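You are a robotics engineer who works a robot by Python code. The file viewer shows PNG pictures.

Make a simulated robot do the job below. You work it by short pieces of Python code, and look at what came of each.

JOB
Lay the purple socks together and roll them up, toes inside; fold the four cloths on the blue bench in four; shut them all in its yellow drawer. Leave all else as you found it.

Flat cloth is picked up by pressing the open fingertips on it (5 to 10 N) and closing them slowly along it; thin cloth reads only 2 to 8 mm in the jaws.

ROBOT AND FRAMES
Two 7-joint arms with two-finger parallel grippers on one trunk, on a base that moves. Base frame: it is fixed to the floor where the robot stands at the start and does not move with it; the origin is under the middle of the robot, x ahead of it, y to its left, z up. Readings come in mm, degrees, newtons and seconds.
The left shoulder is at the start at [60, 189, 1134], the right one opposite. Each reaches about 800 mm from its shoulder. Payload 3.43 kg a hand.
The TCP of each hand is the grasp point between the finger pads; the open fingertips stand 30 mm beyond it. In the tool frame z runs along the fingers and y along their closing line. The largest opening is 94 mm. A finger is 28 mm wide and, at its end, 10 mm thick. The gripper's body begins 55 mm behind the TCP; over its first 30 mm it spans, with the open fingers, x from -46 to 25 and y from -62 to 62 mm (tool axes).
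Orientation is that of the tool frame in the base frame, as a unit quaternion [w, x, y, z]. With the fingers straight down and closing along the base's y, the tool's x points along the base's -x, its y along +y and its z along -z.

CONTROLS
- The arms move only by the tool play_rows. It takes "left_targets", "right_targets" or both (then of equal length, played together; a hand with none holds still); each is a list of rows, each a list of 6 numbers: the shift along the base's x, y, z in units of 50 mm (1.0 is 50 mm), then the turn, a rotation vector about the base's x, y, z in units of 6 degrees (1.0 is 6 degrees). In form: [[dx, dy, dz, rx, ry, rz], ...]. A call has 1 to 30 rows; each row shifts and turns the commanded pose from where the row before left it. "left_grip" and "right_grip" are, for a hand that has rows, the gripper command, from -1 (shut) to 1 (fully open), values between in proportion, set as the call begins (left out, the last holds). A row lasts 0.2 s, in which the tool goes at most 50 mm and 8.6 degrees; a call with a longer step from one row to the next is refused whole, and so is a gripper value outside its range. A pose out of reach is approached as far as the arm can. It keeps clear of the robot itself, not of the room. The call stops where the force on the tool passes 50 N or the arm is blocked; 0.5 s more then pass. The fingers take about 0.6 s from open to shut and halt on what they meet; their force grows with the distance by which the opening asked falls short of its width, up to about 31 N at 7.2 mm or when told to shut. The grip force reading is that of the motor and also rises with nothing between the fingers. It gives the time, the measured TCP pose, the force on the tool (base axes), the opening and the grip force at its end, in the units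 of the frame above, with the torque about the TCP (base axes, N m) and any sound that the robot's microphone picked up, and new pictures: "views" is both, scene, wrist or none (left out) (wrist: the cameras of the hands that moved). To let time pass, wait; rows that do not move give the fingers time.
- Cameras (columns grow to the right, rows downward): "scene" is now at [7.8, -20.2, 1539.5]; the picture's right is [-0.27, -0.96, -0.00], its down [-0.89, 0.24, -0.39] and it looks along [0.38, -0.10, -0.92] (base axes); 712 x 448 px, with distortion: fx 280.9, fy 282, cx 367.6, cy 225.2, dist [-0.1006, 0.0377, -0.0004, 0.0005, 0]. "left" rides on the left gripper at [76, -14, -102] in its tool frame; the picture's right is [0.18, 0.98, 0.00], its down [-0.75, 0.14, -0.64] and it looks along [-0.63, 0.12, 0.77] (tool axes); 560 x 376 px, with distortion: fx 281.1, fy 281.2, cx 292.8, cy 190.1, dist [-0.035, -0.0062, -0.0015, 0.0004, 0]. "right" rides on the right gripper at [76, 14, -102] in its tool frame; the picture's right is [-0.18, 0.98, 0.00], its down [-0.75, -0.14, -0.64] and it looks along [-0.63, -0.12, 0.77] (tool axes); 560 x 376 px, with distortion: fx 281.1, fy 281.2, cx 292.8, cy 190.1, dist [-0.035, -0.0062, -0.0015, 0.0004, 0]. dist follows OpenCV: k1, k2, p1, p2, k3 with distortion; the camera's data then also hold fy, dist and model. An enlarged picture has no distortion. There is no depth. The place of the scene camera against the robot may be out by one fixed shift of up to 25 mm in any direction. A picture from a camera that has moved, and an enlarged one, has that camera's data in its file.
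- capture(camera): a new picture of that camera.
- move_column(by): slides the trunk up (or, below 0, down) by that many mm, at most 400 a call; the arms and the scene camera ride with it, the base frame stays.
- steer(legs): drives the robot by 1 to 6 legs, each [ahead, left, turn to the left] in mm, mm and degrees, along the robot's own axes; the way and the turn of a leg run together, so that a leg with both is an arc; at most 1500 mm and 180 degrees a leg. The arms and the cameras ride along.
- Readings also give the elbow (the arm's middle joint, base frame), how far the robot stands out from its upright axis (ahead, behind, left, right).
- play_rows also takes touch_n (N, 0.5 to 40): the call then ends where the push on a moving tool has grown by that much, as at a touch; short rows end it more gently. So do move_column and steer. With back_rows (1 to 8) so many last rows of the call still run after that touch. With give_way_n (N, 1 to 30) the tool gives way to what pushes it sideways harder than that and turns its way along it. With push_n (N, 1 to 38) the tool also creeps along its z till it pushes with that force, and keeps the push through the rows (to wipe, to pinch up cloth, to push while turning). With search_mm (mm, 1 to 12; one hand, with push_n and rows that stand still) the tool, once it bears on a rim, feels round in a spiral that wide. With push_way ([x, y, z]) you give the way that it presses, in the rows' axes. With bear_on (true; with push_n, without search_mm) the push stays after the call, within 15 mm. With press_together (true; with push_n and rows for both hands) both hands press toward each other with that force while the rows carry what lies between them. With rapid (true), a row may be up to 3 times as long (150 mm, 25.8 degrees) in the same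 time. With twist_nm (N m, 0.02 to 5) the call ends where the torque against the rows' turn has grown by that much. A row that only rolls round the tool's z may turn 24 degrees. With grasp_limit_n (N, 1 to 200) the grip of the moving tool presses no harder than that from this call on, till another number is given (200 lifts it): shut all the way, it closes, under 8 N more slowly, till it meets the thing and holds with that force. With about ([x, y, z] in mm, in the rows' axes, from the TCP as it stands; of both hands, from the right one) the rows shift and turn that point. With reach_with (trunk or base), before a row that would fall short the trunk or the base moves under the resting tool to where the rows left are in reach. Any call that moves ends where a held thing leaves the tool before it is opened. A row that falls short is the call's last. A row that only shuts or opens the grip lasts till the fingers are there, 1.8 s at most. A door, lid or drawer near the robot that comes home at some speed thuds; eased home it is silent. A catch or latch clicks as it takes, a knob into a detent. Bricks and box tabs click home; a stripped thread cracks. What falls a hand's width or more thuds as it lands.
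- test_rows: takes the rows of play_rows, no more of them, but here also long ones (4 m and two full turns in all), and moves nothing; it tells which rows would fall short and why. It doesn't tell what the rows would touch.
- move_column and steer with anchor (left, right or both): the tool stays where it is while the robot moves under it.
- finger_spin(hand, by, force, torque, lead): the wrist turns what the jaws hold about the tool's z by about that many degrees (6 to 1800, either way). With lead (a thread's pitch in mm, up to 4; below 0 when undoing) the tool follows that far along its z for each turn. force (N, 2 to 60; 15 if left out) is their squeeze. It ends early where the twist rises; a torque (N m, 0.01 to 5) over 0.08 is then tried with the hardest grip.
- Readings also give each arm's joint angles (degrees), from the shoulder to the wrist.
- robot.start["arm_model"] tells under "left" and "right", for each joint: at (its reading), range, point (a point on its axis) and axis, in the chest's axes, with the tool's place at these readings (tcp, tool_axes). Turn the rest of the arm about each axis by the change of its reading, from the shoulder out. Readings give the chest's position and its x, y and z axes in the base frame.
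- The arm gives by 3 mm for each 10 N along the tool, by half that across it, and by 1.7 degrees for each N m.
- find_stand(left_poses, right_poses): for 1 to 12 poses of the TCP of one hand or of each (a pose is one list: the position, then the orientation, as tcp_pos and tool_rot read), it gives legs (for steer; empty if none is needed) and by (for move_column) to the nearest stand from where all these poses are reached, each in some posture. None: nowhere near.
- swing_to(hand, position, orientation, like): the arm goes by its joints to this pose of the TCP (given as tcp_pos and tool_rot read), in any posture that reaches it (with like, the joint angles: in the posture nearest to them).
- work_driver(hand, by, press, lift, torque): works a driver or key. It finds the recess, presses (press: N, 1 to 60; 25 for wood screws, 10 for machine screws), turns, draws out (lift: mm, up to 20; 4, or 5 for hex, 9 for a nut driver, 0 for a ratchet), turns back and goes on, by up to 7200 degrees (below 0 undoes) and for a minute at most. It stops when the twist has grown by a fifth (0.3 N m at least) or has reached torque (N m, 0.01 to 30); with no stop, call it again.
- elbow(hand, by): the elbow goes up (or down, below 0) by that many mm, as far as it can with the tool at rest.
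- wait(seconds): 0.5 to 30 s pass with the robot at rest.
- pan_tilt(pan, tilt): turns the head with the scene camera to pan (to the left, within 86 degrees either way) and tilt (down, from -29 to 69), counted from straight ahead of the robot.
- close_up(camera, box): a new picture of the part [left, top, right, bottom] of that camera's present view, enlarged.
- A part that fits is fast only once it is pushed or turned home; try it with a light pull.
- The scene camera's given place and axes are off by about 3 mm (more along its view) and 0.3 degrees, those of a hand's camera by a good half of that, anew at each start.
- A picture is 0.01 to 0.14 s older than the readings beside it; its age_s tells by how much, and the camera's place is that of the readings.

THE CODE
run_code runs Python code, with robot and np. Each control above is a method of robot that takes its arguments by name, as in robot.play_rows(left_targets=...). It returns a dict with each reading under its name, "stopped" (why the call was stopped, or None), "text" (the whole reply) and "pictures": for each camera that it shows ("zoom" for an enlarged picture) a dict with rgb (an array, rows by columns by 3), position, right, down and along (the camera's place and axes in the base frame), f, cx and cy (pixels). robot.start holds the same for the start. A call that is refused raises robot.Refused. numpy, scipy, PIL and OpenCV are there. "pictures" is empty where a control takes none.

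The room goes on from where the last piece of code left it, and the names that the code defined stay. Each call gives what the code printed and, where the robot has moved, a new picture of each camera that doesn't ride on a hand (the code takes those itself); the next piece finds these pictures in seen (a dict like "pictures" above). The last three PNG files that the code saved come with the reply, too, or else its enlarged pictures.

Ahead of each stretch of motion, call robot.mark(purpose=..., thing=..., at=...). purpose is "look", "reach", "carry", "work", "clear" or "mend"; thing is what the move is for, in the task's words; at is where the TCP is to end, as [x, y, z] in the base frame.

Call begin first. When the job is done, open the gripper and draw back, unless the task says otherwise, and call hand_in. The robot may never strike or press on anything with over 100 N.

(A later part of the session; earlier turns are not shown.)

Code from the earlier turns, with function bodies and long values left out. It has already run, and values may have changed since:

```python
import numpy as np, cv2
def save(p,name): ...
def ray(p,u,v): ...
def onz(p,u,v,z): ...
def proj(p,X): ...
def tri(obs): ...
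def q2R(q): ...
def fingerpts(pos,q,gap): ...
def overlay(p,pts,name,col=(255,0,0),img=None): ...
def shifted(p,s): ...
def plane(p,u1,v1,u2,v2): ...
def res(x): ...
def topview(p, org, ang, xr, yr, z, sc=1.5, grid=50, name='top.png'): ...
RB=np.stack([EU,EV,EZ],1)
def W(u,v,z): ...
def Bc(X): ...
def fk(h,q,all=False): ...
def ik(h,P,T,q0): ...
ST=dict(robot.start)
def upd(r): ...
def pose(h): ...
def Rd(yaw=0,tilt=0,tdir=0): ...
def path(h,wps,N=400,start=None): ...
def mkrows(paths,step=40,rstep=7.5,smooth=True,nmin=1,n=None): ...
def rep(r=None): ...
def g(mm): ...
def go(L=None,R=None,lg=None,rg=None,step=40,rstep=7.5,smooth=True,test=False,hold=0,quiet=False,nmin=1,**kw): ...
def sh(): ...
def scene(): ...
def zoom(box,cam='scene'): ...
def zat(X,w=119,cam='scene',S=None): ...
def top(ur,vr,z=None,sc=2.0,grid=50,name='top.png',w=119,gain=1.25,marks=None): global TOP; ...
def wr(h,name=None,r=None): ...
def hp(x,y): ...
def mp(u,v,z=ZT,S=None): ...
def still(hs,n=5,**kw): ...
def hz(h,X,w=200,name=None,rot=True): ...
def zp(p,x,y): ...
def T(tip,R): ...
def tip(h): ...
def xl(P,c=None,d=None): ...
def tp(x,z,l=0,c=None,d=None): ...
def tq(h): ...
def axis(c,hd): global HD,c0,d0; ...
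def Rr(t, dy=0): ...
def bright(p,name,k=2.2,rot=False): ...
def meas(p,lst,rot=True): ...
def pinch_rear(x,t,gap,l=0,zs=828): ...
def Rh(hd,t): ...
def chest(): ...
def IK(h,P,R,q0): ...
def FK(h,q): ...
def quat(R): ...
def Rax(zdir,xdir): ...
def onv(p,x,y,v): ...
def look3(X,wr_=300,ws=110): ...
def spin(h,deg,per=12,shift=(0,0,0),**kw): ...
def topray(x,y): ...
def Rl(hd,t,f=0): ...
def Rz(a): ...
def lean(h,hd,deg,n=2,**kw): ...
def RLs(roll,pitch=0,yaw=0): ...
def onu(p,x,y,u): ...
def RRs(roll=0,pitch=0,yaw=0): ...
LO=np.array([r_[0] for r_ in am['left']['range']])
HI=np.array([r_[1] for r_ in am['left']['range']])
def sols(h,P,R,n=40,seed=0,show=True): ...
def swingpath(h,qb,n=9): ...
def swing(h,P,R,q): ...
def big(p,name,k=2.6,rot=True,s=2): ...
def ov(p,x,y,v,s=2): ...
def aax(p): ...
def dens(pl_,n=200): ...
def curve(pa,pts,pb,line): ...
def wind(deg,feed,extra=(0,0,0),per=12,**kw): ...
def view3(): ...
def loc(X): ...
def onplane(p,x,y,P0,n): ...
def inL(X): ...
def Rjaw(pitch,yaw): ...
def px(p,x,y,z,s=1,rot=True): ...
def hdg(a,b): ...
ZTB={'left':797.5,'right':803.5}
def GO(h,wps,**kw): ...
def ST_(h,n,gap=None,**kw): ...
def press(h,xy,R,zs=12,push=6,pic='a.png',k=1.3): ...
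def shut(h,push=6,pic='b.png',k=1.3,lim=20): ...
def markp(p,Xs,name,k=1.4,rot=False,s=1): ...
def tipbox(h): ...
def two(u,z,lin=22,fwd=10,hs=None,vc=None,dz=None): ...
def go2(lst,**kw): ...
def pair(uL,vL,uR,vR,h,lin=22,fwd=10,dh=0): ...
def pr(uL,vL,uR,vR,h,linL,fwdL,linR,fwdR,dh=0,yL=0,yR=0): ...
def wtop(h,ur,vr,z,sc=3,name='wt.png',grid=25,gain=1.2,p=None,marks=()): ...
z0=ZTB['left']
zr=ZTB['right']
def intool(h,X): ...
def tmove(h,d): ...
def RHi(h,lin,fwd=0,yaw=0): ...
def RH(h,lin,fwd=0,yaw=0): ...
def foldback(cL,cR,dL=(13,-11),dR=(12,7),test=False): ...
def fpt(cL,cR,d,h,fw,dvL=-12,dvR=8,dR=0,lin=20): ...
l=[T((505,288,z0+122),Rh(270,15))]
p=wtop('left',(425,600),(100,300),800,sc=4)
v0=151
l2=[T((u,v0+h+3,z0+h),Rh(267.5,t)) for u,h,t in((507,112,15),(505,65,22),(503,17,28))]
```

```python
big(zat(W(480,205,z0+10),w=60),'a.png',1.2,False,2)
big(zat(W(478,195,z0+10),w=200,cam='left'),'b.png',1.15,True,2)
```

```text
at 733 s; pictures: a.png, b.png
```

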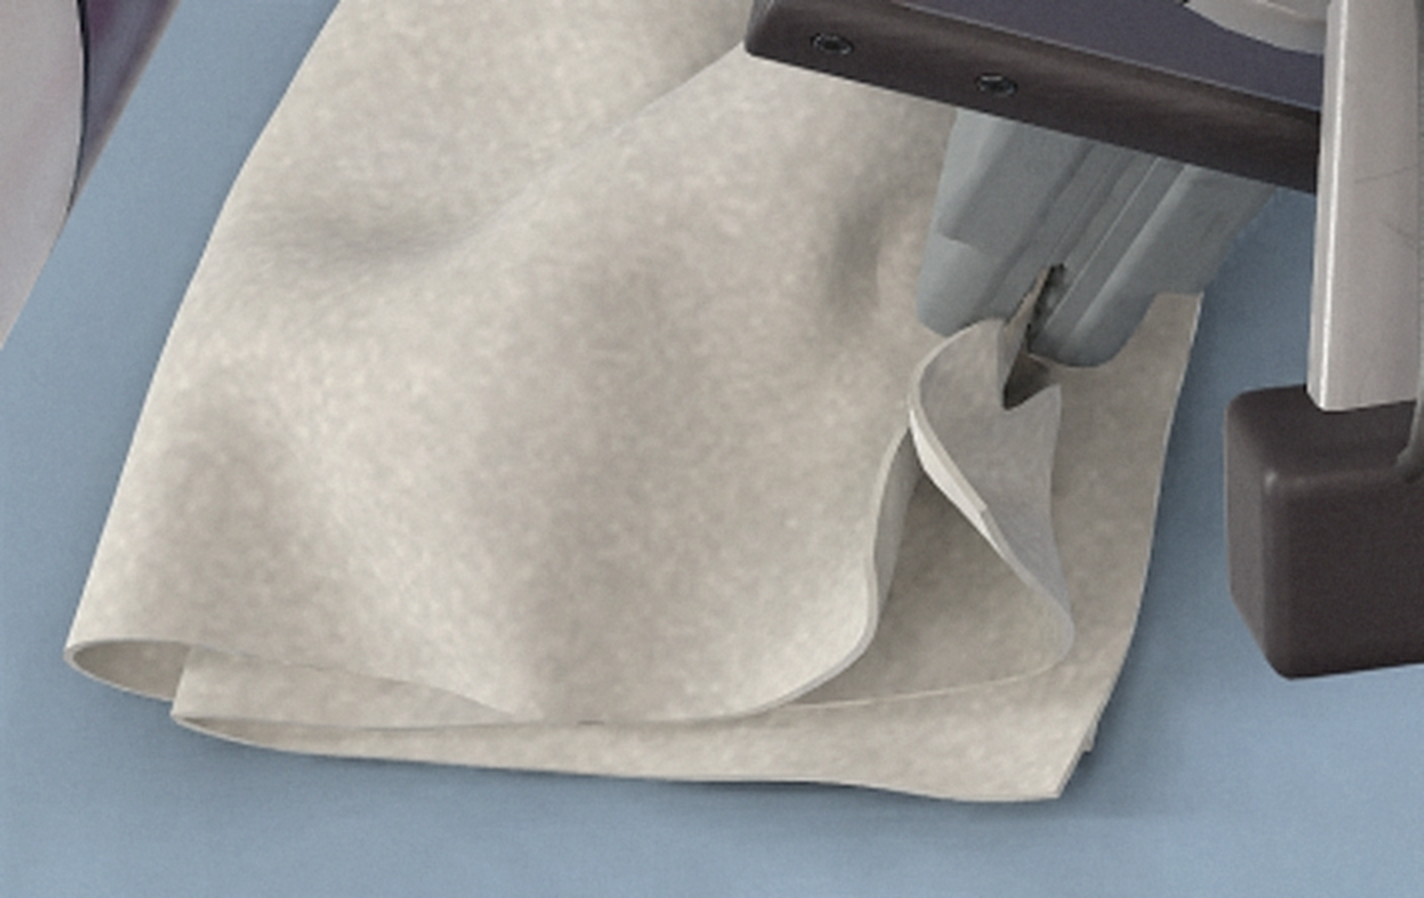

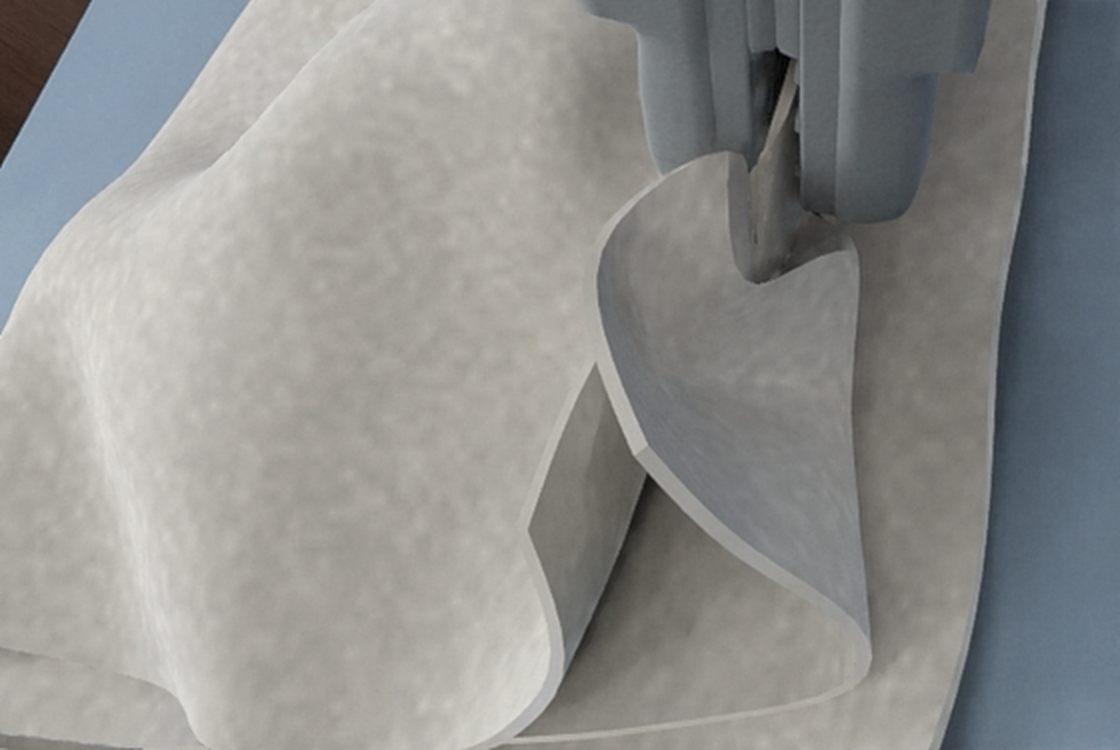

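```python
robot.mark(purpose="clear",thing="white cloth",at=W(500,100,z0+110).tolist())
GO('left',[T((503,165,z0+22),Rh(267.5,28))],gap=28,step=3,quiet=True)
GO('left',[T((502,140,z0+32),Rh(267.5,26)),T((500,95,z0+85),Rh(267.5,12))],step=22)
top((400,680),(60,400),sc=2.6);big(zat(W(500,215,z0+10),w=300,cam='left'),'b.png',1.15,True,2)
```

```text
left: uvz [499.3  89.4 912.1] z[ 0.01  0.21 -0.98] y[0.04 0.98 0.21] F [-0.2 -0.1 -0.7] gap 27.6 gf 0.0 q [-15, 8, 51, 97, -25, 30, 35]
right: uvz [ 435.7 -190.3  884. ] z[ 0.3   0.33 -0.9 ] y[ 0.95 -0.05  0.3 ] F [-0.5  0.8 -0.1] gap 25.6 gf 0.1 q [3, -5, 66, 117, 128, 26, -40]
t 736.2 stopped None
["left joints allow a turn about the tool's z of: [220.0, -140.0]"]
at 736 s; pictures: scene, top.png, b.png
```

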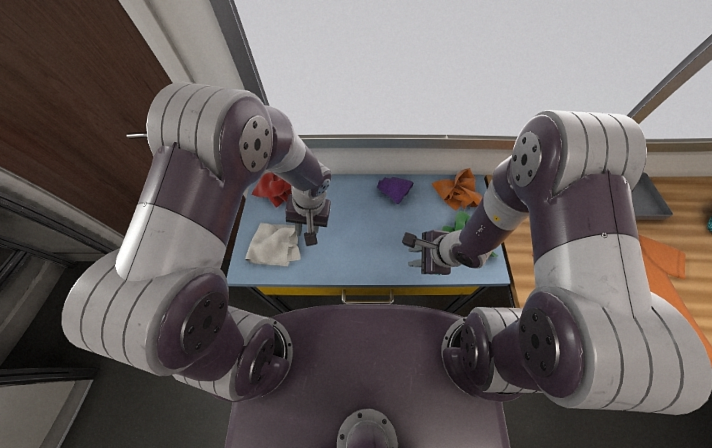

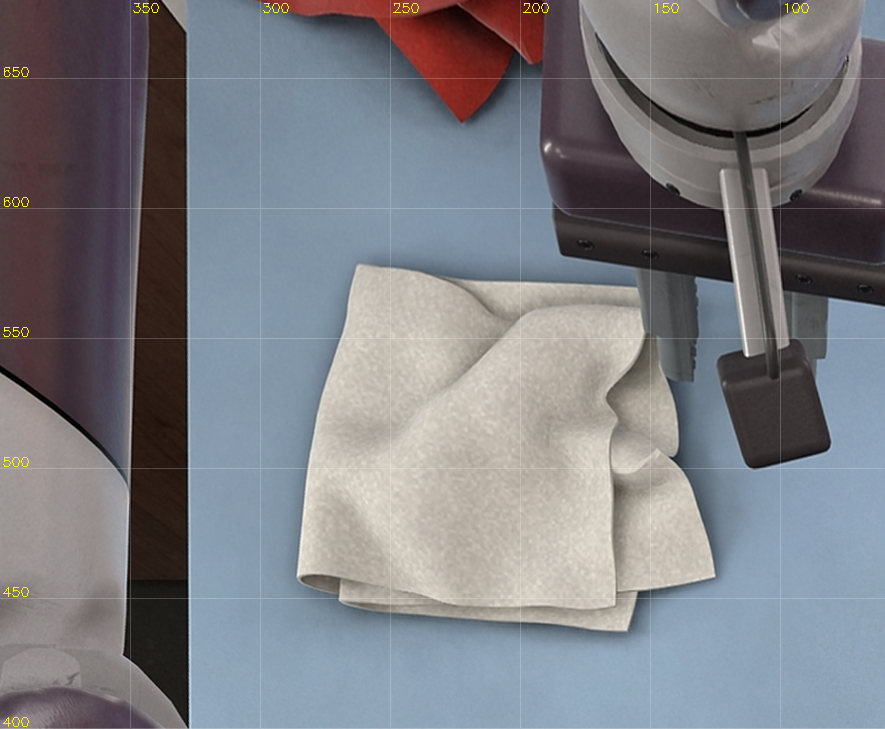

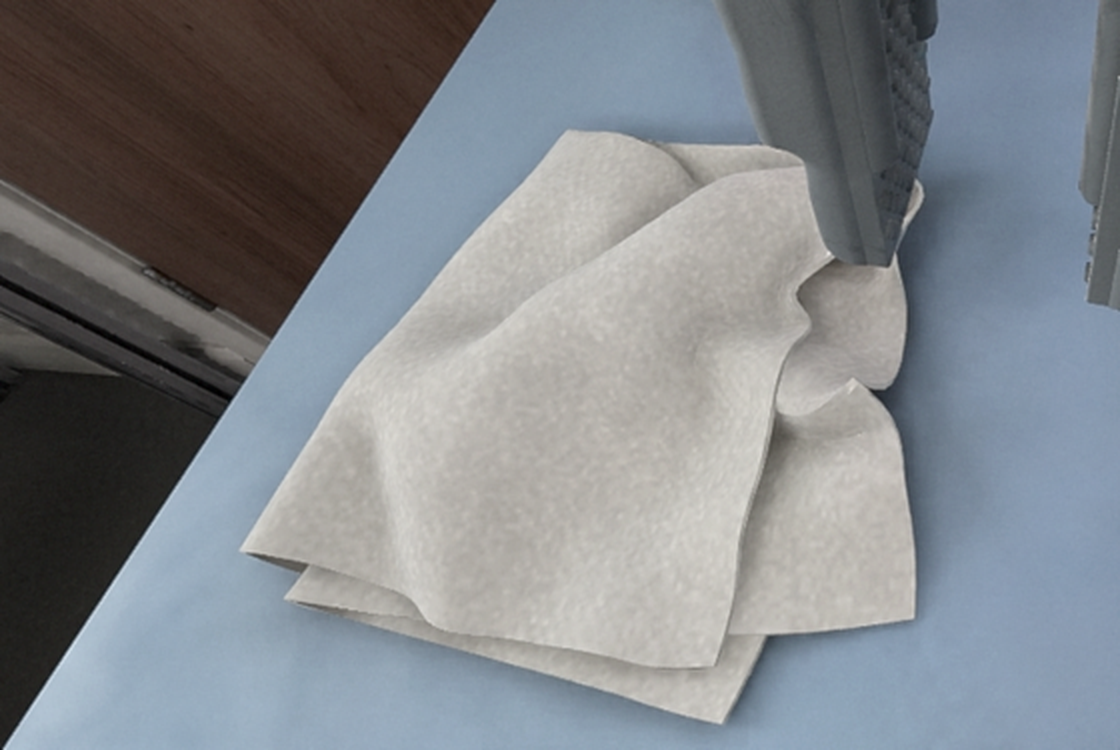

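```python
def Rv(hd,pitch,cam):
    "fingers point along heading hd, pitch down; closing in the vertical plane; camera on the side cam (+1: left of hd, -1: right)"
    a=np.radians(hd);p=np.radians(pitch)
    z=np.array([np.cos(a)*np.cos(p),np.sin(a)*np.cos(p),-np.sin(p)]);x=cam*np.array([-np.sin(a),np.cos(a),0])
    return Rax(z,x)
for hd in (270,290):
  for pit in (20,35):
    for cam in (1,-1):
        print('left end',hd,pit,cam);sols('left',*T((515,330,800),Rv(hd,pit,cam)),n=25)
print('lay poses')
for u,z,f in((362,1008,-3),(520,1075,16),(605,915,5),(470,815,20)):
    print(u,z,'R');sols('right',*T((u,108,z),RH('right',22,f)),n=25);print('L');sols('left',*T((u,343,z),RH('left',22,f)),n=25)
print(ST['left_joint angles'],{k:ST[k] for k in ST if 'stand' in k or 'chest' in k or 'base' in k})
```

```text
left end 270 20 1
   [52, 107, -8, 32, -142, -110, -60] margin 5.0
left end 270 20 -1
   [52, 107, -8, 32, -142, -110, 120] margin 5.0
left end 270 35 1
   [50, 84, 0, 58, -148, -86, -67] margin 16.0
left end 270 35 -1
   [50, 84, 1, 58, -148, -86, 113] margin 16.0
left end 290 20 1
   [59, 89, 2, 60, -133, -89, -68] margin 26.0
left end 290 20 -1
   [59, 88, 3, 60, -133, -89, 112] margin 26.0
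left end 290 35 1
   [56, 75, 6, 74, -135, -71, -69] margin 29.0
left end 290 35 -1
   [56, 75, 6, 74, -135, -71, 111] margin 29.0
lay poses
362 1008 R
   [-55, 11, 14, 117, 36, 25, 115] margin 29.0
   [-55, 16, 6, 121, -143, -25, -67] margin 21.0
L
520 1075 R
   [-45, 19, 3, 105, 11, 27, 123] margin 28.0
L
   [48, 24, 0, 100, -151, -65, 24] margin 13.0
605 915 R
   [-34, 49, 4, 83, 32, 31, 97] margin 24.0
   [-34, 49, 4, 83, -148, -31, -83] margin 16.0
L
   [37, 54, 1, 79, -156, -59, 37] margin 8.0
470 815 R
   [-52, 25, 55, 84, 5, -13, 133] margin 39.0
   [-52, 9, 87, 56, -126, 1, -96] margin 8.0
   [-52, 8, 89, 54, 97, -1, 41] margin 6.0
   [-52, 7, 90, 53, -68, 1, -154] margin 5.0
   [-52, 5, 95, 48, 157, -3, -19] margin 0.0
L
   [56, 48, 16, 104, -123, -34, -24] margin 41.0
   [56, 47, 17, 103, 57, 34, 156] margin 16.0
[-15.0, 7.6, 50.8, 97.1, -24.9, 29.5, 35.2] {'stands out': [420.0, 250.0, 270.0, 260.0], 'chest position': [100.8, -102.3, 1133.4], 'chest axes': [[0.9348, -0.3551, -0.001], [0.3551, 0.9348, 0.0002], [0.0009, -0.0005, 1.0]]}
at 736 s; pictures: none, as the robot has not moved
```

```python
for u,z,f in((362,1008,0),(385,1065,3),(520,1075,16),(605,915,8),(470,815,20)):
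    print(u,z,'R');sols('right',*T((u,108,z),RH('right',32,f)),n=20);print('L');sols('left',*T((u,343,z),RH('left',4,f)),n=20)
print('pinch');sols('right',*T((461,129,803),Rh(237,1.4)),n=20);sols('right',*T((461,129,803),Rh(57,-1.4)),n=20)
print('hang');sols('right',*T((560,30,1205),Rh(10,-38)),n=20);sols('right',*T((560,30,1205),Rh(190,38)),n=20)
print('level');sols('left',*T((520,40,965),RLs(180,5,20)),n=20);
```

```text
362 1008 R
   [-53, 7, 19, 123, -104, -19, -107] margin 24.0
   [-53, 8, 16, 125, 77, 19, 71] margin 22.0
L
   [53, 7, 8, 127, 4, 41, -146] margin 14.0
385 1065 R
   [-51, 6, 7, 124, -130, -23, -83] margin 23.0
   [-51, 6, 7, 124, 50, 23, 97] margin 23.0
L
   [51, 3, 5, 122, 6, 52, -145] margin 3.0
520 1075 R
   [-40, 15, 8, 109, 44, 22, 87] margin 33.0
   [-40, 17, 4, 111, -135, -21, -93] margin 29.0
L
   [41, 9, 10, 106, 19, 47, -143] margin 8.0
   [41, 14, 1, 111, -161, -46, 36] margin 3.0
605 915 R
   [-31, 37, 26, 77, -121, -28, -112] margin 43.0
   [-31, 45, 9, 89, 63, 26, 63] margin 29.0
L
   [31, 40, 11, 90, 13, 36, -131] margin 19.0
470 815 R
   [-47, 47, 20, 112, -14, -36, 146] margin 26.0
   [-47, 20, 68, 78, 158, 24, -26] margin 6.0
L
   [49, 31, 36, 107, -77, -18, -62] margin 40.0
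   [49, 21, 53, 95, 88, 18, 134] margin 37.0
   [49, -1, 89, 67, -130, -23, -6] margin 6.0
pinch
   [-54, 57, 9, 84, 0, 29, 87] margin 26.0
   [-54, 59, 5, 86, 0, 29, -93] margin 26.0
hang
   [-48, 5, 3, 100, 148, -44, 146] margin 16.0
   [-48, 9, -4, 104, -33, 44, -34] margin 11.0
   [-48, 4, 6, 98, 148, -45, -34] margin 16.0
   [-48, 5, 3, 100, -32, 44, 146] margin 11.0
level
   [28, 49, 22, 116, -97, -84, -9] margin 31.0
at 736 s; pictures: none, as the robot has not moved
```

```python
def best(h,tp,R,seeds,dv=0,du=0):
    out=[]
    P,R=T((tp[0]-du,tp[1]-dv,tp[2]),R)
    for s in seeds:
        q,e=IK(h,P,R,np.array(s,float))
        out.append((q.round(0).astype(int).tolist(),int(np.min(np.minimum(q-LO,HI-q))),round(float(e),1)))
    return out
for dv in (80,130,180):
    print('--- dv',dv)
    for u,z,f in((362,1008,0),(385,1065,3),(520,1075,16),(605,915,8),(470,815,20)):
        print(u,z,'L',best('left',(u,343,z),RH('left',12,f),[[30,15,10,115,-140,-40,30]],dv),'R',best('right',(u,108,z),RH('right',28,f),[[-30,15,10,115,50,30,70]],dv))
    print('grab',best('left',(515,330,800),Rv(275,22,1),[[50,80,10,60,-130,-90,-60]],dv))
    for v in (-365,-235):
        print('park',v,best('left',(424,v,915),Rv(270,60,1),[[-50,40,30,70,-60,-20,-60],[-50,40,30,70,100,20,120]],dv))
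```

```text
--- dv 80
362 1008 L [([48, 14, -12, 147, -164, -41, 30], 0, 14.0)] R [([-44, -1, 18, 134, 66, 22, 72], 13, 0.0)]
385 1065 L [([46, 7, -12, 140, -164, -53, 33], 0, 13.4)] R [([-42, -2, 6, 134, 44, 28, 94], 13, 0.0)]
520 1075 L [([34, 8, 5, 116, -154, -48, 37], 9, 0.0)] R [([-31, 9, 6, 118, 42, 24, 82], 26, 0.0)]
605 915 L [([25, 38, 9, 97, -156, -36, 44], 8, 0.0)] R [([-23, 38, 14, 95, 60, 27, 58], 28, 0.0)]
470 815 L [([42, 4, 75, 87, -106, -23, -25], 19, 0.0)] R [([-38, 26, 50, 104, 161, 34, -38], 3, 0.0)]
grab [([48, 79, 14, 63, -137, -85, -72], 27, 0.0)]
park -365 [([-63, 55, 8, 68, -148, -26, 37], 15, 0.0), ([-62, 61, -12, 93, 75, 15, 172], 0, 41.3)]
park -235 [([-54, 37, 13, 101, -104, -17, -17], 38, 0.0), ([-54, 36, 15, 99, 75, 18, 164], 7, 0.0)]
--- dv 130
362 1008 L [([38, 3, -1, 147, -164, -40, 39], 0, 4.1)] R [([-34, -7, 20, 139, 65, 26, 64], 7, 0.0)]
385 1065 L [([36, 1, -12, 145, -164, -52, 43], 0, 6.5)] R [([-32, -8, 7, 139, 45, 32, 84], 8, 0.0)]
520 1075 L [([26, 4, 5, 121, -154, -44, 44], 10, 0.0)] R [([-23, 4, 8, 122, 47, 28, 70], 22, 0.0)]
605 915 L [([19, 35, 10, 102, -153, -32, 48], 10, 0.0)] R [([-17, 35, 17, 98, 61, 28, 50], 26, 0.0)]
470 815 L [([33, -9, 89, 85, -102, -21, -21], 6, 0.0)] R [([-29, -7, 95, 78, 135, 22, -20], 0, 0.0)]
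grab [([43, 74, 19, 71, -132, -79, -77], 32, 0.0)]
park -365 [([-65, 66, 5, 48, -159, -35, 51], 5, 0.0), ([-64, 66, -12, 85, 77, 14, 172], 0, 64.2)]
park -235 [([-58, 44, 9, 91, -122, -18, 5], 34, 0.0), ([-58, 54, -12, 105, 70, 17, 172], 0, 8.0)]
--- dv 180
362 1008 L [([25, -8, 10, 146, -163, -39, 50], 1, 0.0)] R [([-21, -10, 19, 144, 60, 30, 56], 3, 0.0)]
385 1065 L [([24, -6, -8, 147, -164, -50, 55], 0, 0.7)] R [([-19, -12, 7, 142, 44, 38, 74], 4, 0.0)]
520 1075 L [([17, 1, 5, 125, -155, -40, 53], 9, 0.0)] R [([-13, 1, 9, 125, 49, 32, 60], 19, 0.0)]
605 915 L [([12, 33, 11, 105, -152, -29, 52], 12, 0.0)] R [([-10, 33, 19, 100, 61, 31, 44], 24, 0.0)]
470 815 L [([22, -17, 95, 87, -91, -19, -21], 0, 0.0)] R [([-17, -10, 95, 84, 126, 26, -22], 0, 0.0)]
grab [([38, 69, 23, 77, -126, -74, -81], 38, 0.0)]
park -365 [([-67, 89, -12, 25, -164, -50, 59], 0, 11.5), ([-66, 70, -12, 77, 79, 13, 172], 0, 89.0)]
park -235 [([-61, 50, 8, 78, -140, -22, 27], 24, 0.0), ([-61, 59, -12, 98, 73, 16, 172], 0, 28.4)]
at 736 s; pictures: none, as the robot has not moved
```

```python
for dv in (0,80,130):
  for lin in (12,22,32):
    o=[]
    for u,z,f in((362,1008,0),(362,1008,-10),(390,1062,-3),(520,1075,10),(605,915,5)):
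        b=best('left',(u,343,z),RH('left',lin,f),[[45,15,10,115,-140,-50,30]],dv)[0];o.append((b[0][3:6],b[1],b[2]))
    print(dv,lin,o)
print('normal branch')
for dv in (0,80,130):
  for lin in (0,10):
    o=[]
    for u,z,f in((362,1008,0),(390,1062,3),(520,1075,16),(605,915,8),(470,815,10)):
        b=best('left',(u,343,z),RH('left',lin,f),[[45,15,10,115,20,40,-130]],dv)[0];o.append((b[0][3:],b[1],b[2]))
    print(dv,lin,o)
```

```text
0 12 [([135, -164, -45], 0, 29.3), ([133, -164, -47], 0, 74.5), ([126, -164, -58], 0, 50.2), ([100, -162, -60], 2, 0.0), ([84, -163, -48], 1, 0.0)]
0 22 [([127, -164, -57], 0, 16.9), ([125, -164, -59], 0, 57.5), ([118, -164, -69], 0, 29.8), ([94, -156, -70], 7, 0.0), ([77, -156, -59], 7, 0.0)]
0 32 [([119, -164, -68], 0, 5.6), ([117, -164, -70], 0, 40.4), ([111, -164, -79], 0, 10.4), ([88, -152, -80], 11, 0.0), ([69, -152, -71], 12, 0.0)]
80 12 [([147, -164, -41], 0, 14.0), ([144, -164, -43], 0, 54.1), ([137, -164, -55], 0, 36.1), ([111, -161, -53], 3, 0.0), ([94, -160, -40], 4, 0.0)]
80 22 [([128, -163, -53], 0, 0.0), ([138, -164, -54], 0, 31.2), ([131, -164, -64], 0, 9.2), ([107, -153, -62], 10, 0.0), ([89, -151, -50], 12, 0.0)]
80 32 [([122, -160, -61], 3, 0.0), ([131, -164, -63], 0, 11.2), ([116, -162, -73], 2, 0.0), ([102, -148, -71], 15, 0.0), ([84, -146, -60], 17, 0.0)]
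130 12 [([147, -164, -40], 0, 4.1), ([147, -164, -43], 0, 38.5), ([142, -164, -54], 0, 26.1), ([116, -160, -50], 3, 0.0), ([99, -158, -36], 6, 0.0)]
130 22 [([135, -159, -49], 4, 0.0), ([144, -164, -52], 0, 11.1), ([127, -163, -63], 1, 0.0), ([113, -151, -58], 12, 0.0), ([95, -148, -45], 16, 0.0)]
130 32 [([130, -156, -57], 7, 0.0), ([126, -162, -61], 1, 0.0), ([124, -158, -69], 5, 0.0), ([109, -146, -66], 18, 0.0), ([90, -142, -55], 21, 0.0)]
normal branch
0 0 [([128, 0, 37, -141], 17, 0.0), ([123, 3, 48, -140], 7, 0.0), ([111, 15, 42, -139], 13, 0.0), ([93, 7, 32, -125], 23, 0.0), ([90, 36, 11, -167], 5, 0.0)]
0 10 [([122, 8, 47, -151], 7, 0.0), ([128, 10, 55, -150], 0, 3.8), ([106, 23, 53, -149], 2, 0.0), ([88, 19, 42, -138], 12, 0.0), ([87, 37, 24, -172], 0, 0.0)]
80 0 [([139, 0, 35, -127], 7, 0.0), ([134, 2, 46, -127], 9, 0.0), ([120, 12, 37, -125], 17, 0.0), ([101, 6, 27, -114], 28, 0.0), ([127, -23, -12, -96], 19, 0.0)]
80 10 [([134, 10, 42, -143], 12, 0.0), ([129, 12, 53, -140], 1, 0.0), ([116, 24, 46, -140], 8, 0.0), ([97, 22, 35, -133], 20, 0.0), ([89, 47, 19, -172], 0, 0.0)]
130 0 [([144, 0, 34, -116], 2, 0.0), ([138, 2, 46, -115], 5, 0.0), ([124, 8, 35, -113], 17, 0.0), ([104, 4, 24, -106], 30, 0.0), ([91, 36, 5, -144], 15, 0.0)]
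130 10 [([141, 13, 40, -136], 6, 0.0), ([135, 13, 51, -132], 3, 0.0), ([121, 24, 42, -133], 12, 0.0), ([101, 24, 31, -129], 24, 0.0), ([89, 53, 17, -170], 2, 0.0)]
at 736 s; pictures: none, as the robot has not moved
```

```python
print(robot.start.get('stands out'),[k for k in robot.start.keys()])
print({k:ST[k] for k in ST if 'pos' in k})
pa=zoom([220,260,340,335]);big(pa,'a.png',2.5,False,2)
p0=robot.start['pictures']['scene'];big(p0,'b.png',1.8,False,2)
```

```text
[460.0, 230.0, 280.0, 410.0] ['stopped', 'text', 't', 'left_tcp_pos', 'left_tool_rot', 'left_contact_force', 'left_ft_torque', 'left_finger_gap', 'left_finger_force', 'left_joint angles', 'left_elbow', 'right_tcp_pos', 'right_tool_rot', 'right_contact_force', 'right_ft_torque', 'right_finger_gap', 'right_finger_force', 'right_joint angles', 'right_elbow', 'trunk travel left (down, up)', 'robot x, y, heading', 'stands out', 'chest position', 'chest axes', 'head pan, tilt', 'pictures', 'arm_model']
{'left_tcp_pos': [498.7, -92.9, 912.1], 'right_tcp_pos': [340.3, -332.0, 884.0], 'chest position': [100.8, -102.3, 1133.4]}
at 736 s; pictures: a.png, b.png
```

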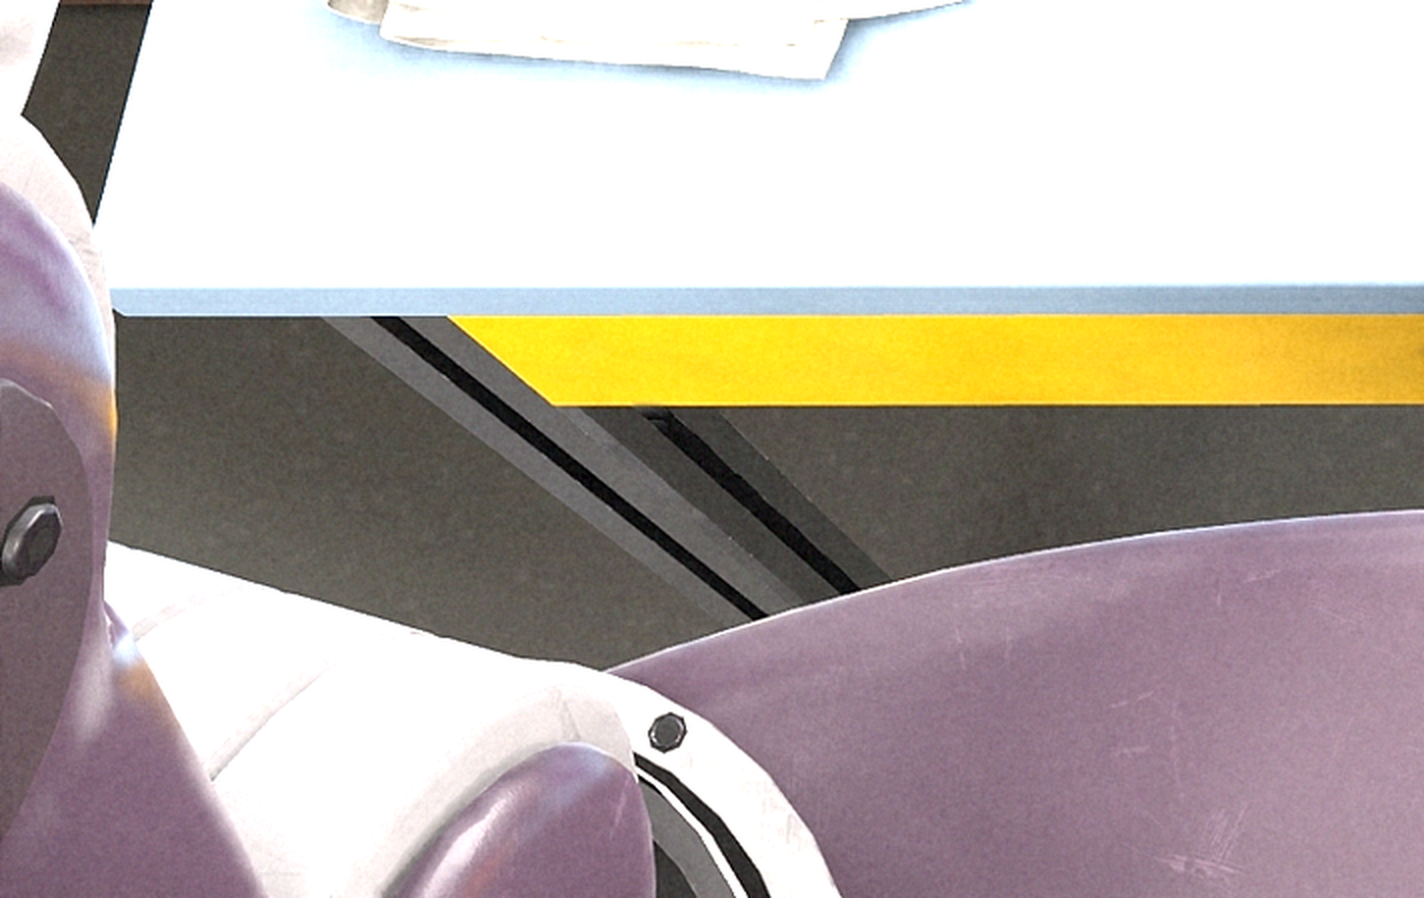

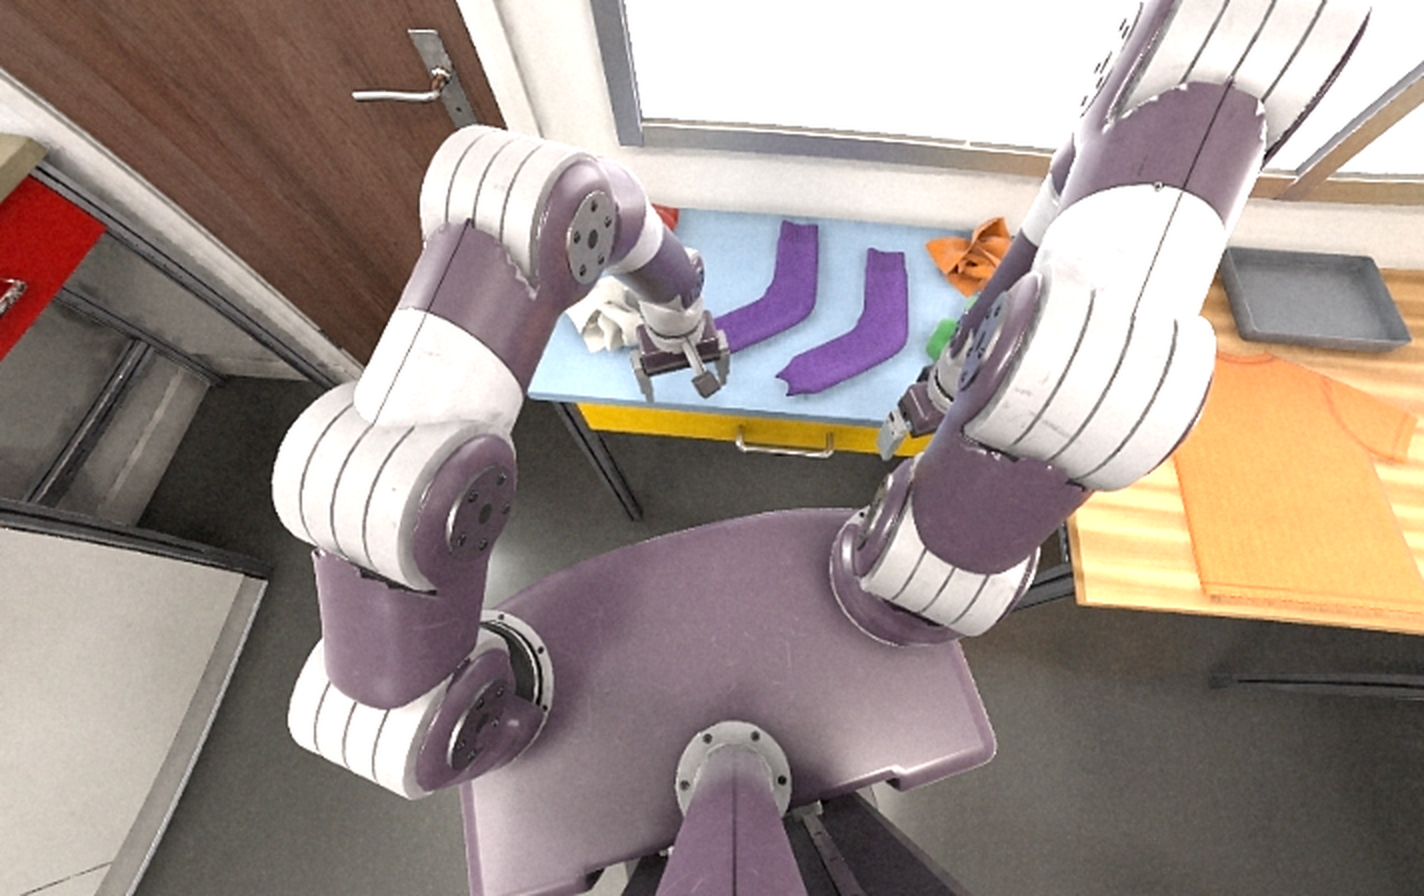

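```python
print(px(p0,635,520,0,2,False).round(0))
robot.mark(purpose="mend",thing="white cloth (stand for the bench's left end)",at=(pose('right')[0]+RB@np.array([-10,130,0])).tolist())
r=upd(robot.steer(legs=[[-10,130,0]]));rep(r);print(ST['robot x, y, heading'],Bc(np.array(ST['chest position'])))
top((380,790),(-460,340),sc=1.5);
```

```text
[427. 310.   0.]
left: uvz [489.9 220.2 911.5] z[ 0.01  0.21 -0.98] y[0.04 0.98 0.21] F [-0.2  0.2 -0.6] gap 27.6 gf 0.1 q [-15, 8, 51, 97, -25, 29, 35]
right: uvz [426.3 -59.8 883.9] z[ 0.3   0.33 -0.9 ] y[ 0.95 -0.05  0.3 ] F [-0.4  1.1 -0.7] gap 25.6 gf 0.0 q [3, -5, 66, 117, 128, 26, -40]
t 738.1 stopped None
[139.2, 24.6, -20.6] [ 121.17129309   70.58787241 1133.7       ]
at 738 s; pictures: scene, top.png
```

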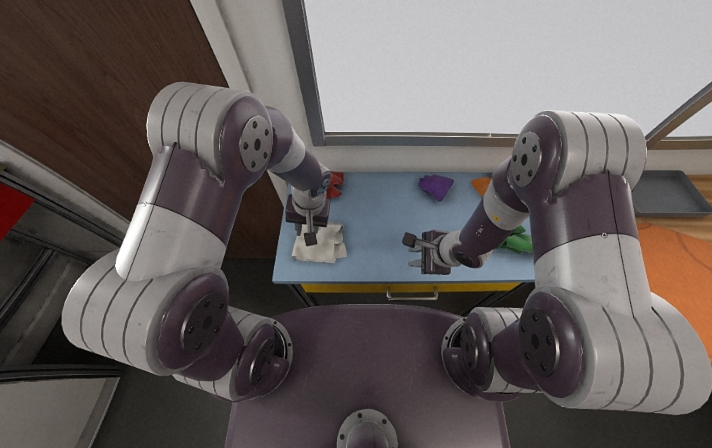

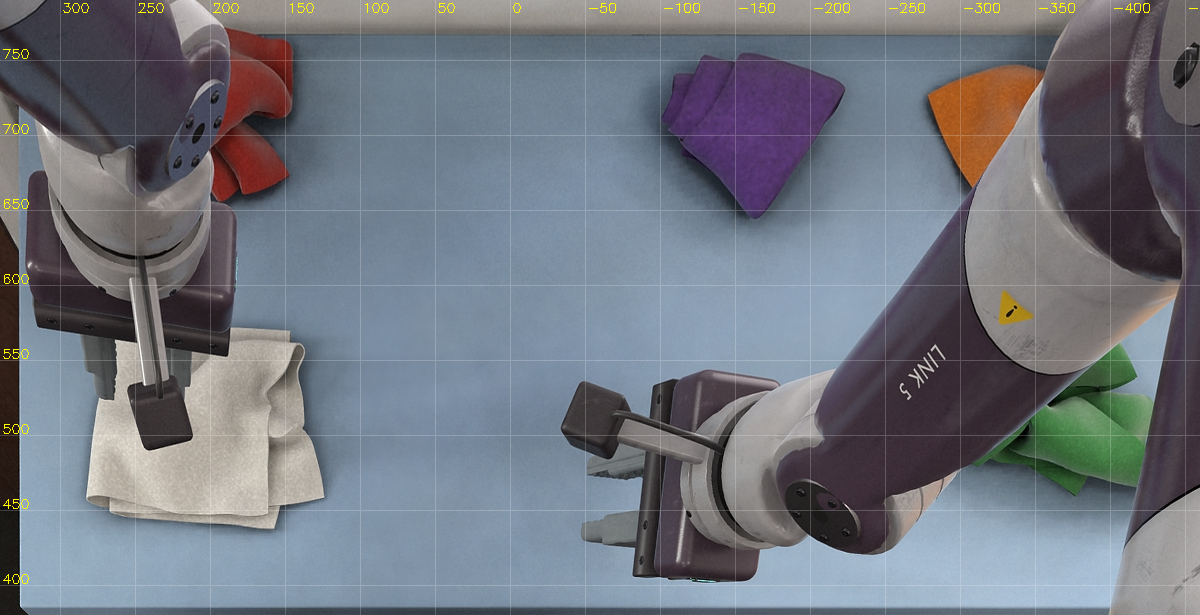

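```python
Rp=Rh(237,1.4)
Rw=[T((440,40,zr+75),Rh(215,-4)),T((460,128,zr+42),Rp)]
Lw=[T((495,270,z0+130),Rh(270,-10)),T((500,310,z0+180),Rh(270,-25))]
r=go(L=Lw,R=Rw,test=True)
for q in sols('right',*Rw[-1]): swingpath('right',q,5)
```

```text
10 right hand would fall short: row 5 (row 5: joint 4 at its end (1 is at the shoulder); short by 6.0 mm and 2.0 degrees; the last pose is in reach with the trunk moved by 150.0 mm; with reach_with the robot looks for a place from which the rows are in reach)
   [-41, 39, 14, 108, 1, 17, 72] margin 38.0
[425. -59. 885.] [ 0.3   0.33 -0.9 ] cam [ 391.  -20. 1001.] elb [ 322. -123. 1338.] wr [ 363. -126. 1069.]
[426.   0. 892.] [ 0.08  0.41 -0.91] cam [ 397.   26. 1013.] elb [ 349.  -92. 1343.] wr [ 410.  -84. 1078.]
[424.  39. 889.] [-0.1   0.31 -0.94] cam [ 397.   69. 1010.] elb [ 367.  -52. 1343.] wr [ 444.  -25. 1083.]
[436.  74. 882.] [-0.12  0.14 -0.98] cam [397. 114. 996.] elb [ 374.   -4. 1337.] wr [ 461.   46. 1083.]
[460. 127. 876.] [ 0.01  0.02 -1.  ] cam [394. 167. 977.] elb [ 366.   45. 1326.] wr [ 457.  123. 1080.]
at 738 s; pictures: scene
```

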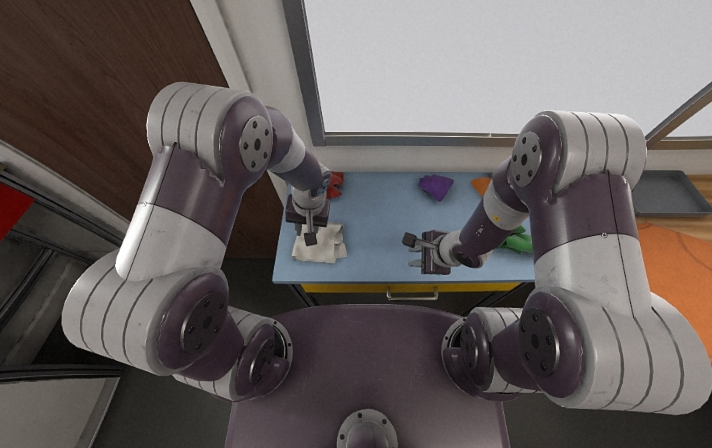

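```python
robot.mark(purpose="mend",thing="white cloth (corner, to fold it anew)",at=T((461,129,zr),Rp)[0].tolist())
go(L=Lw,lg=30,quiet=True)
swing('right',*Rw[-1],[-41,39,14,108,1,17,72])
p=wtop('right',(410,540),(70,200),zr,sc=5,marks=[tip('right')]);wr('right');
```

```text
left: uvz [ 499.5  324.  1005.1] z[ 0.01 -0.42 -0.91] y[ 0.    0.91 -0.42] F [-0.3 -0.2 -0.7] gap 30.6 gf 0.0 q [25, 5, 42, 94, 28, 54, -45]
right: uvz [459.4 128.3 875.4] z[ 0.01  0.02 -1.  ] y[0.54 0.84 0.02] F [ 0.5  0.2 -0.3] gap 25.6 gf 0.1 q [-41, 37, 18, 106, 1, 18, 73]
t 742.4 stopped None
at 742 s; pictures: scene, wt.png, right.png
```

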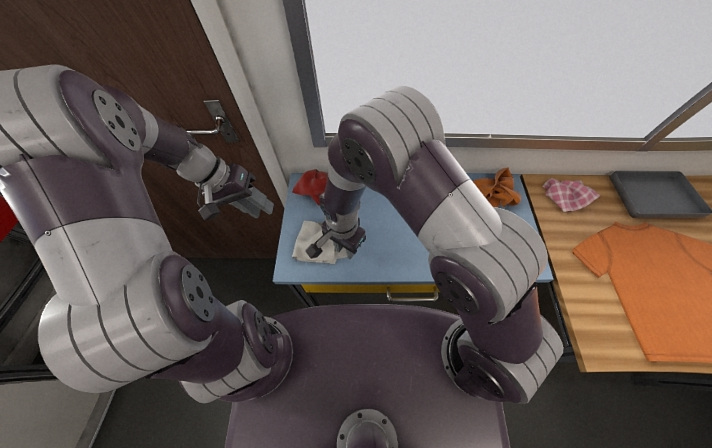

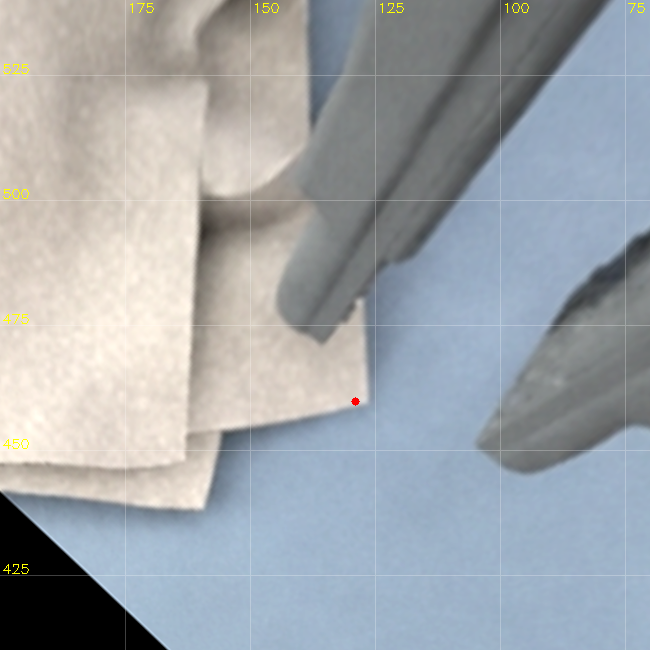

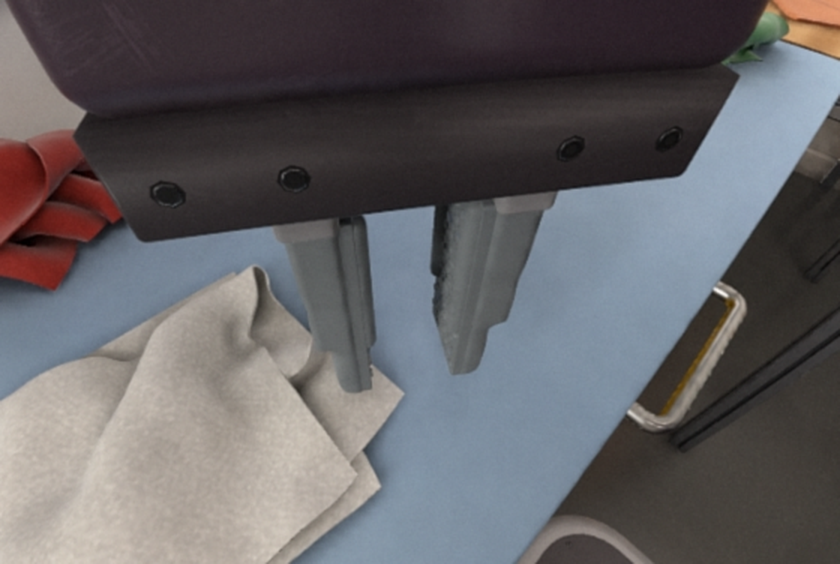

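```python
def press(h,xy,R,gap=None,zs=13,push=6,pic='a.png',k=1.2):
    "from the hover pose down to the bench, and press"
    z0=ZTB[h]
    GO(h,[T((xy[0],xy[1],z0+zs),R)],gap=gap,step=16,quiet=True)
    GO(h,[T((xy[0],xy[1],z0-4),R)],step=5,touch_n=2.5,quiet=True)
    ST_(h,2,push_n=push,quiet=True);tq(h);print('tip',tip(h).round(1))
    if pic: bright(zat(W(*tip(h)),w=260,cam=h),pic,k,True)
press('right',(463,130),Rh(235,1.6),gap=32)
```

```text
right tool F [-0.5  0.6 -5.7] T [-0.032  0.099  0.003] load at y 5.6
tip [462.9 130.3 805.5]
at 745 s; pictures: scene, a.png
```

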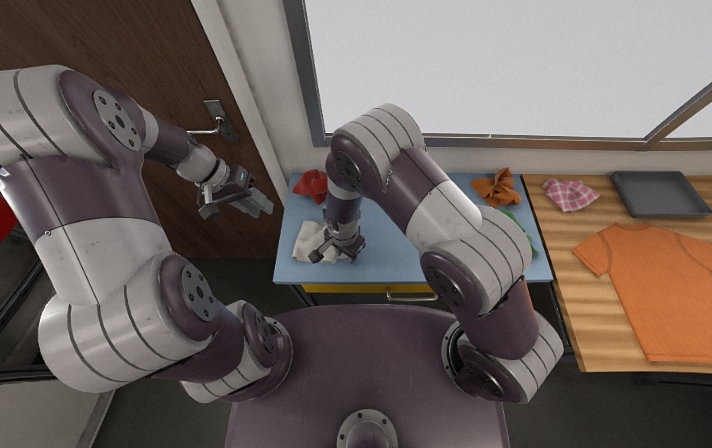

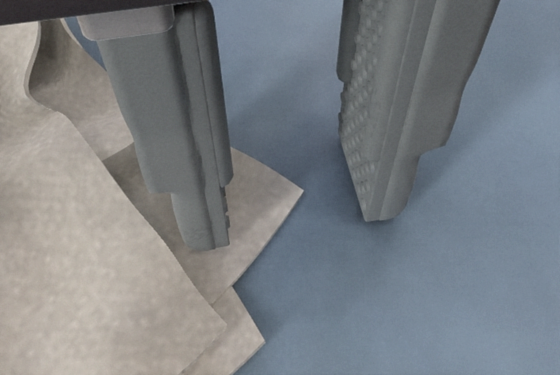

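```python
shut('right',k=1.2)
Rw=[T((468,122,zr+55),Rh(250,0)),T((530,60,zr+230),Rh(315,-15)),T((580,20,1205),Rh(10,-38))]
r=go(R=Rw,test=True)
if 'every row' in r['text'] and 0.8<ST['right_finger_gap']<4:
    robot.mark(purpose="mend",thing="white cloth (hang it from its corner)",at=Rw[-1][0].tolist())
    go(R=Rw,step=35,hold=3)
    pa=zat(W(575,20,1010),w=240);big(pa,'a.png',1.25,False,2);pb=wr('right')
```

```text
gap 0.0 23.0
right tool F [-0.2  0.  -6.5] T [-0.045  0.067 -0.008] load at y 6.9
19 every row is in reach
at 748 s; pictures: scene, b.png
```

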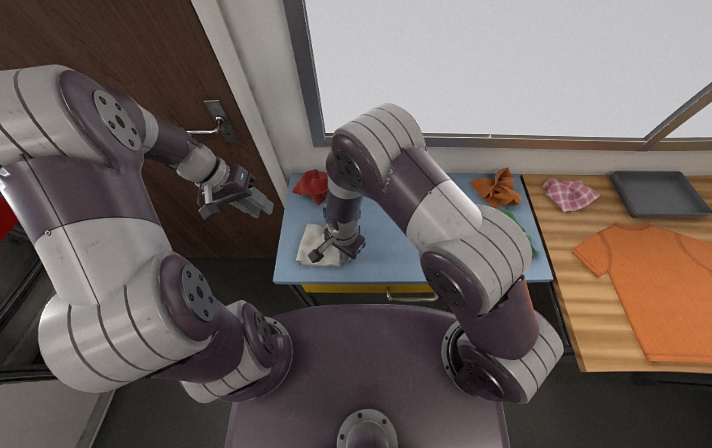

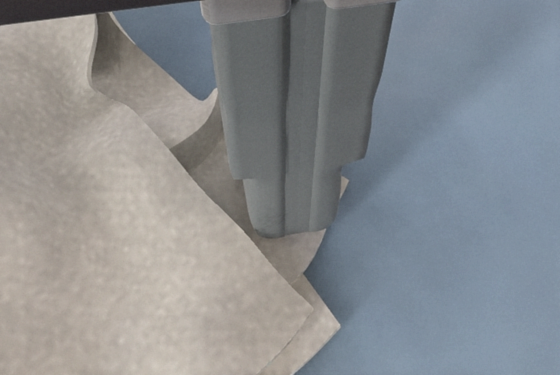

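```python
robot.mark(purpose="mend",thing="white cloth (corner)",at=T((456,119,zr+14),Rp)[0].tolist())
GO('right',[T((462,129,zr+9),Rh(235,2))],step=8,quiet=True)
GO('right',[T((456,119,zr+15),Rh(235,2.4))],gap=32,step=6)
p=wtop('right',(410,520),(70,190),zr,sc=6,marks=[tip('right')]);bright(zat(W(*tip('right')),w=260,cam='right'),'a.png',1.2,True)
```

```text
left: uvz [ 499.5  324.  1005.1] z[ 0.01 -0.42 -0.91] y[ 0.    0.91 -0.42] F [-0.1  0.1 -0.5] gap 30.6 gf 0.0 q [25, 5, 42, 94, 28, 54, -45]
right: uvz [455.5 118.3 848.8] z[ 0.02  0.03 -1.  ] y[0.58 0.82 0.04] F [ 0.2  0.1 -0.4] gap 31.9 gf 0.1 q [-40, 40, 21, 106, 4, 11, 72]
t 749.2 stopped None
["right joints allow a turn about the tool's z of: [100.0, -240.0]"]
at 749 s; pictures: scene, wt.png, a.png
```

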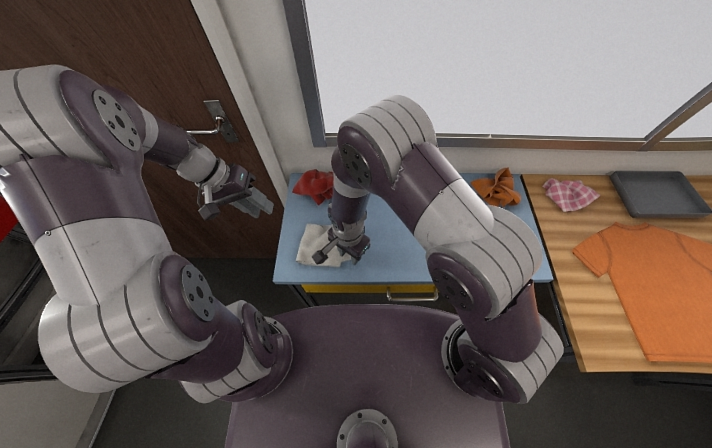

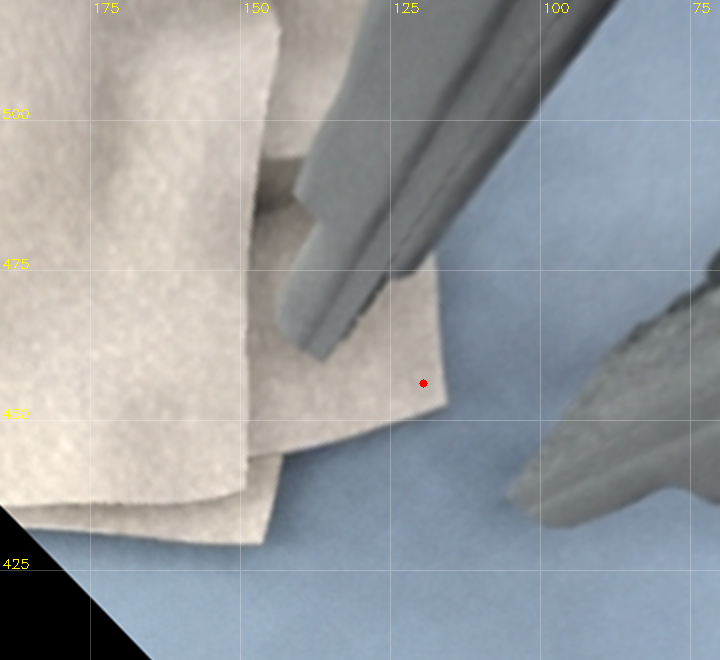

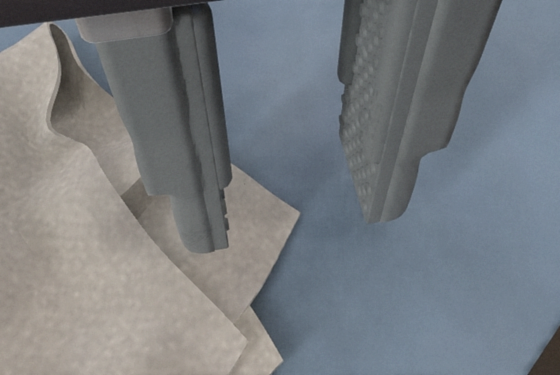

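```python
GO('right',[T((458,116.3,zr+9),Rh(235,2.2))],gap=28,step=6,quiet=True)
GO('right',[T((458,116.3,zr-4),Rh(235,2.2))],step=5,touch_n=2.5,quiet=True)
ST_('right',2,push_n=6,quiet=True);tq('right');print(tip('right').round(1))
bright(zat(W(*tip('right')),w=260,cam='right'),'a.png',1.2,True)
```

```text
right tool F [-0.8 -0.3 -6.4] T [-0.135  0.125  0.006] load at y 21.1
[458.4 116.8 804.8]
at 752 s; pictures: scene, a.png
```

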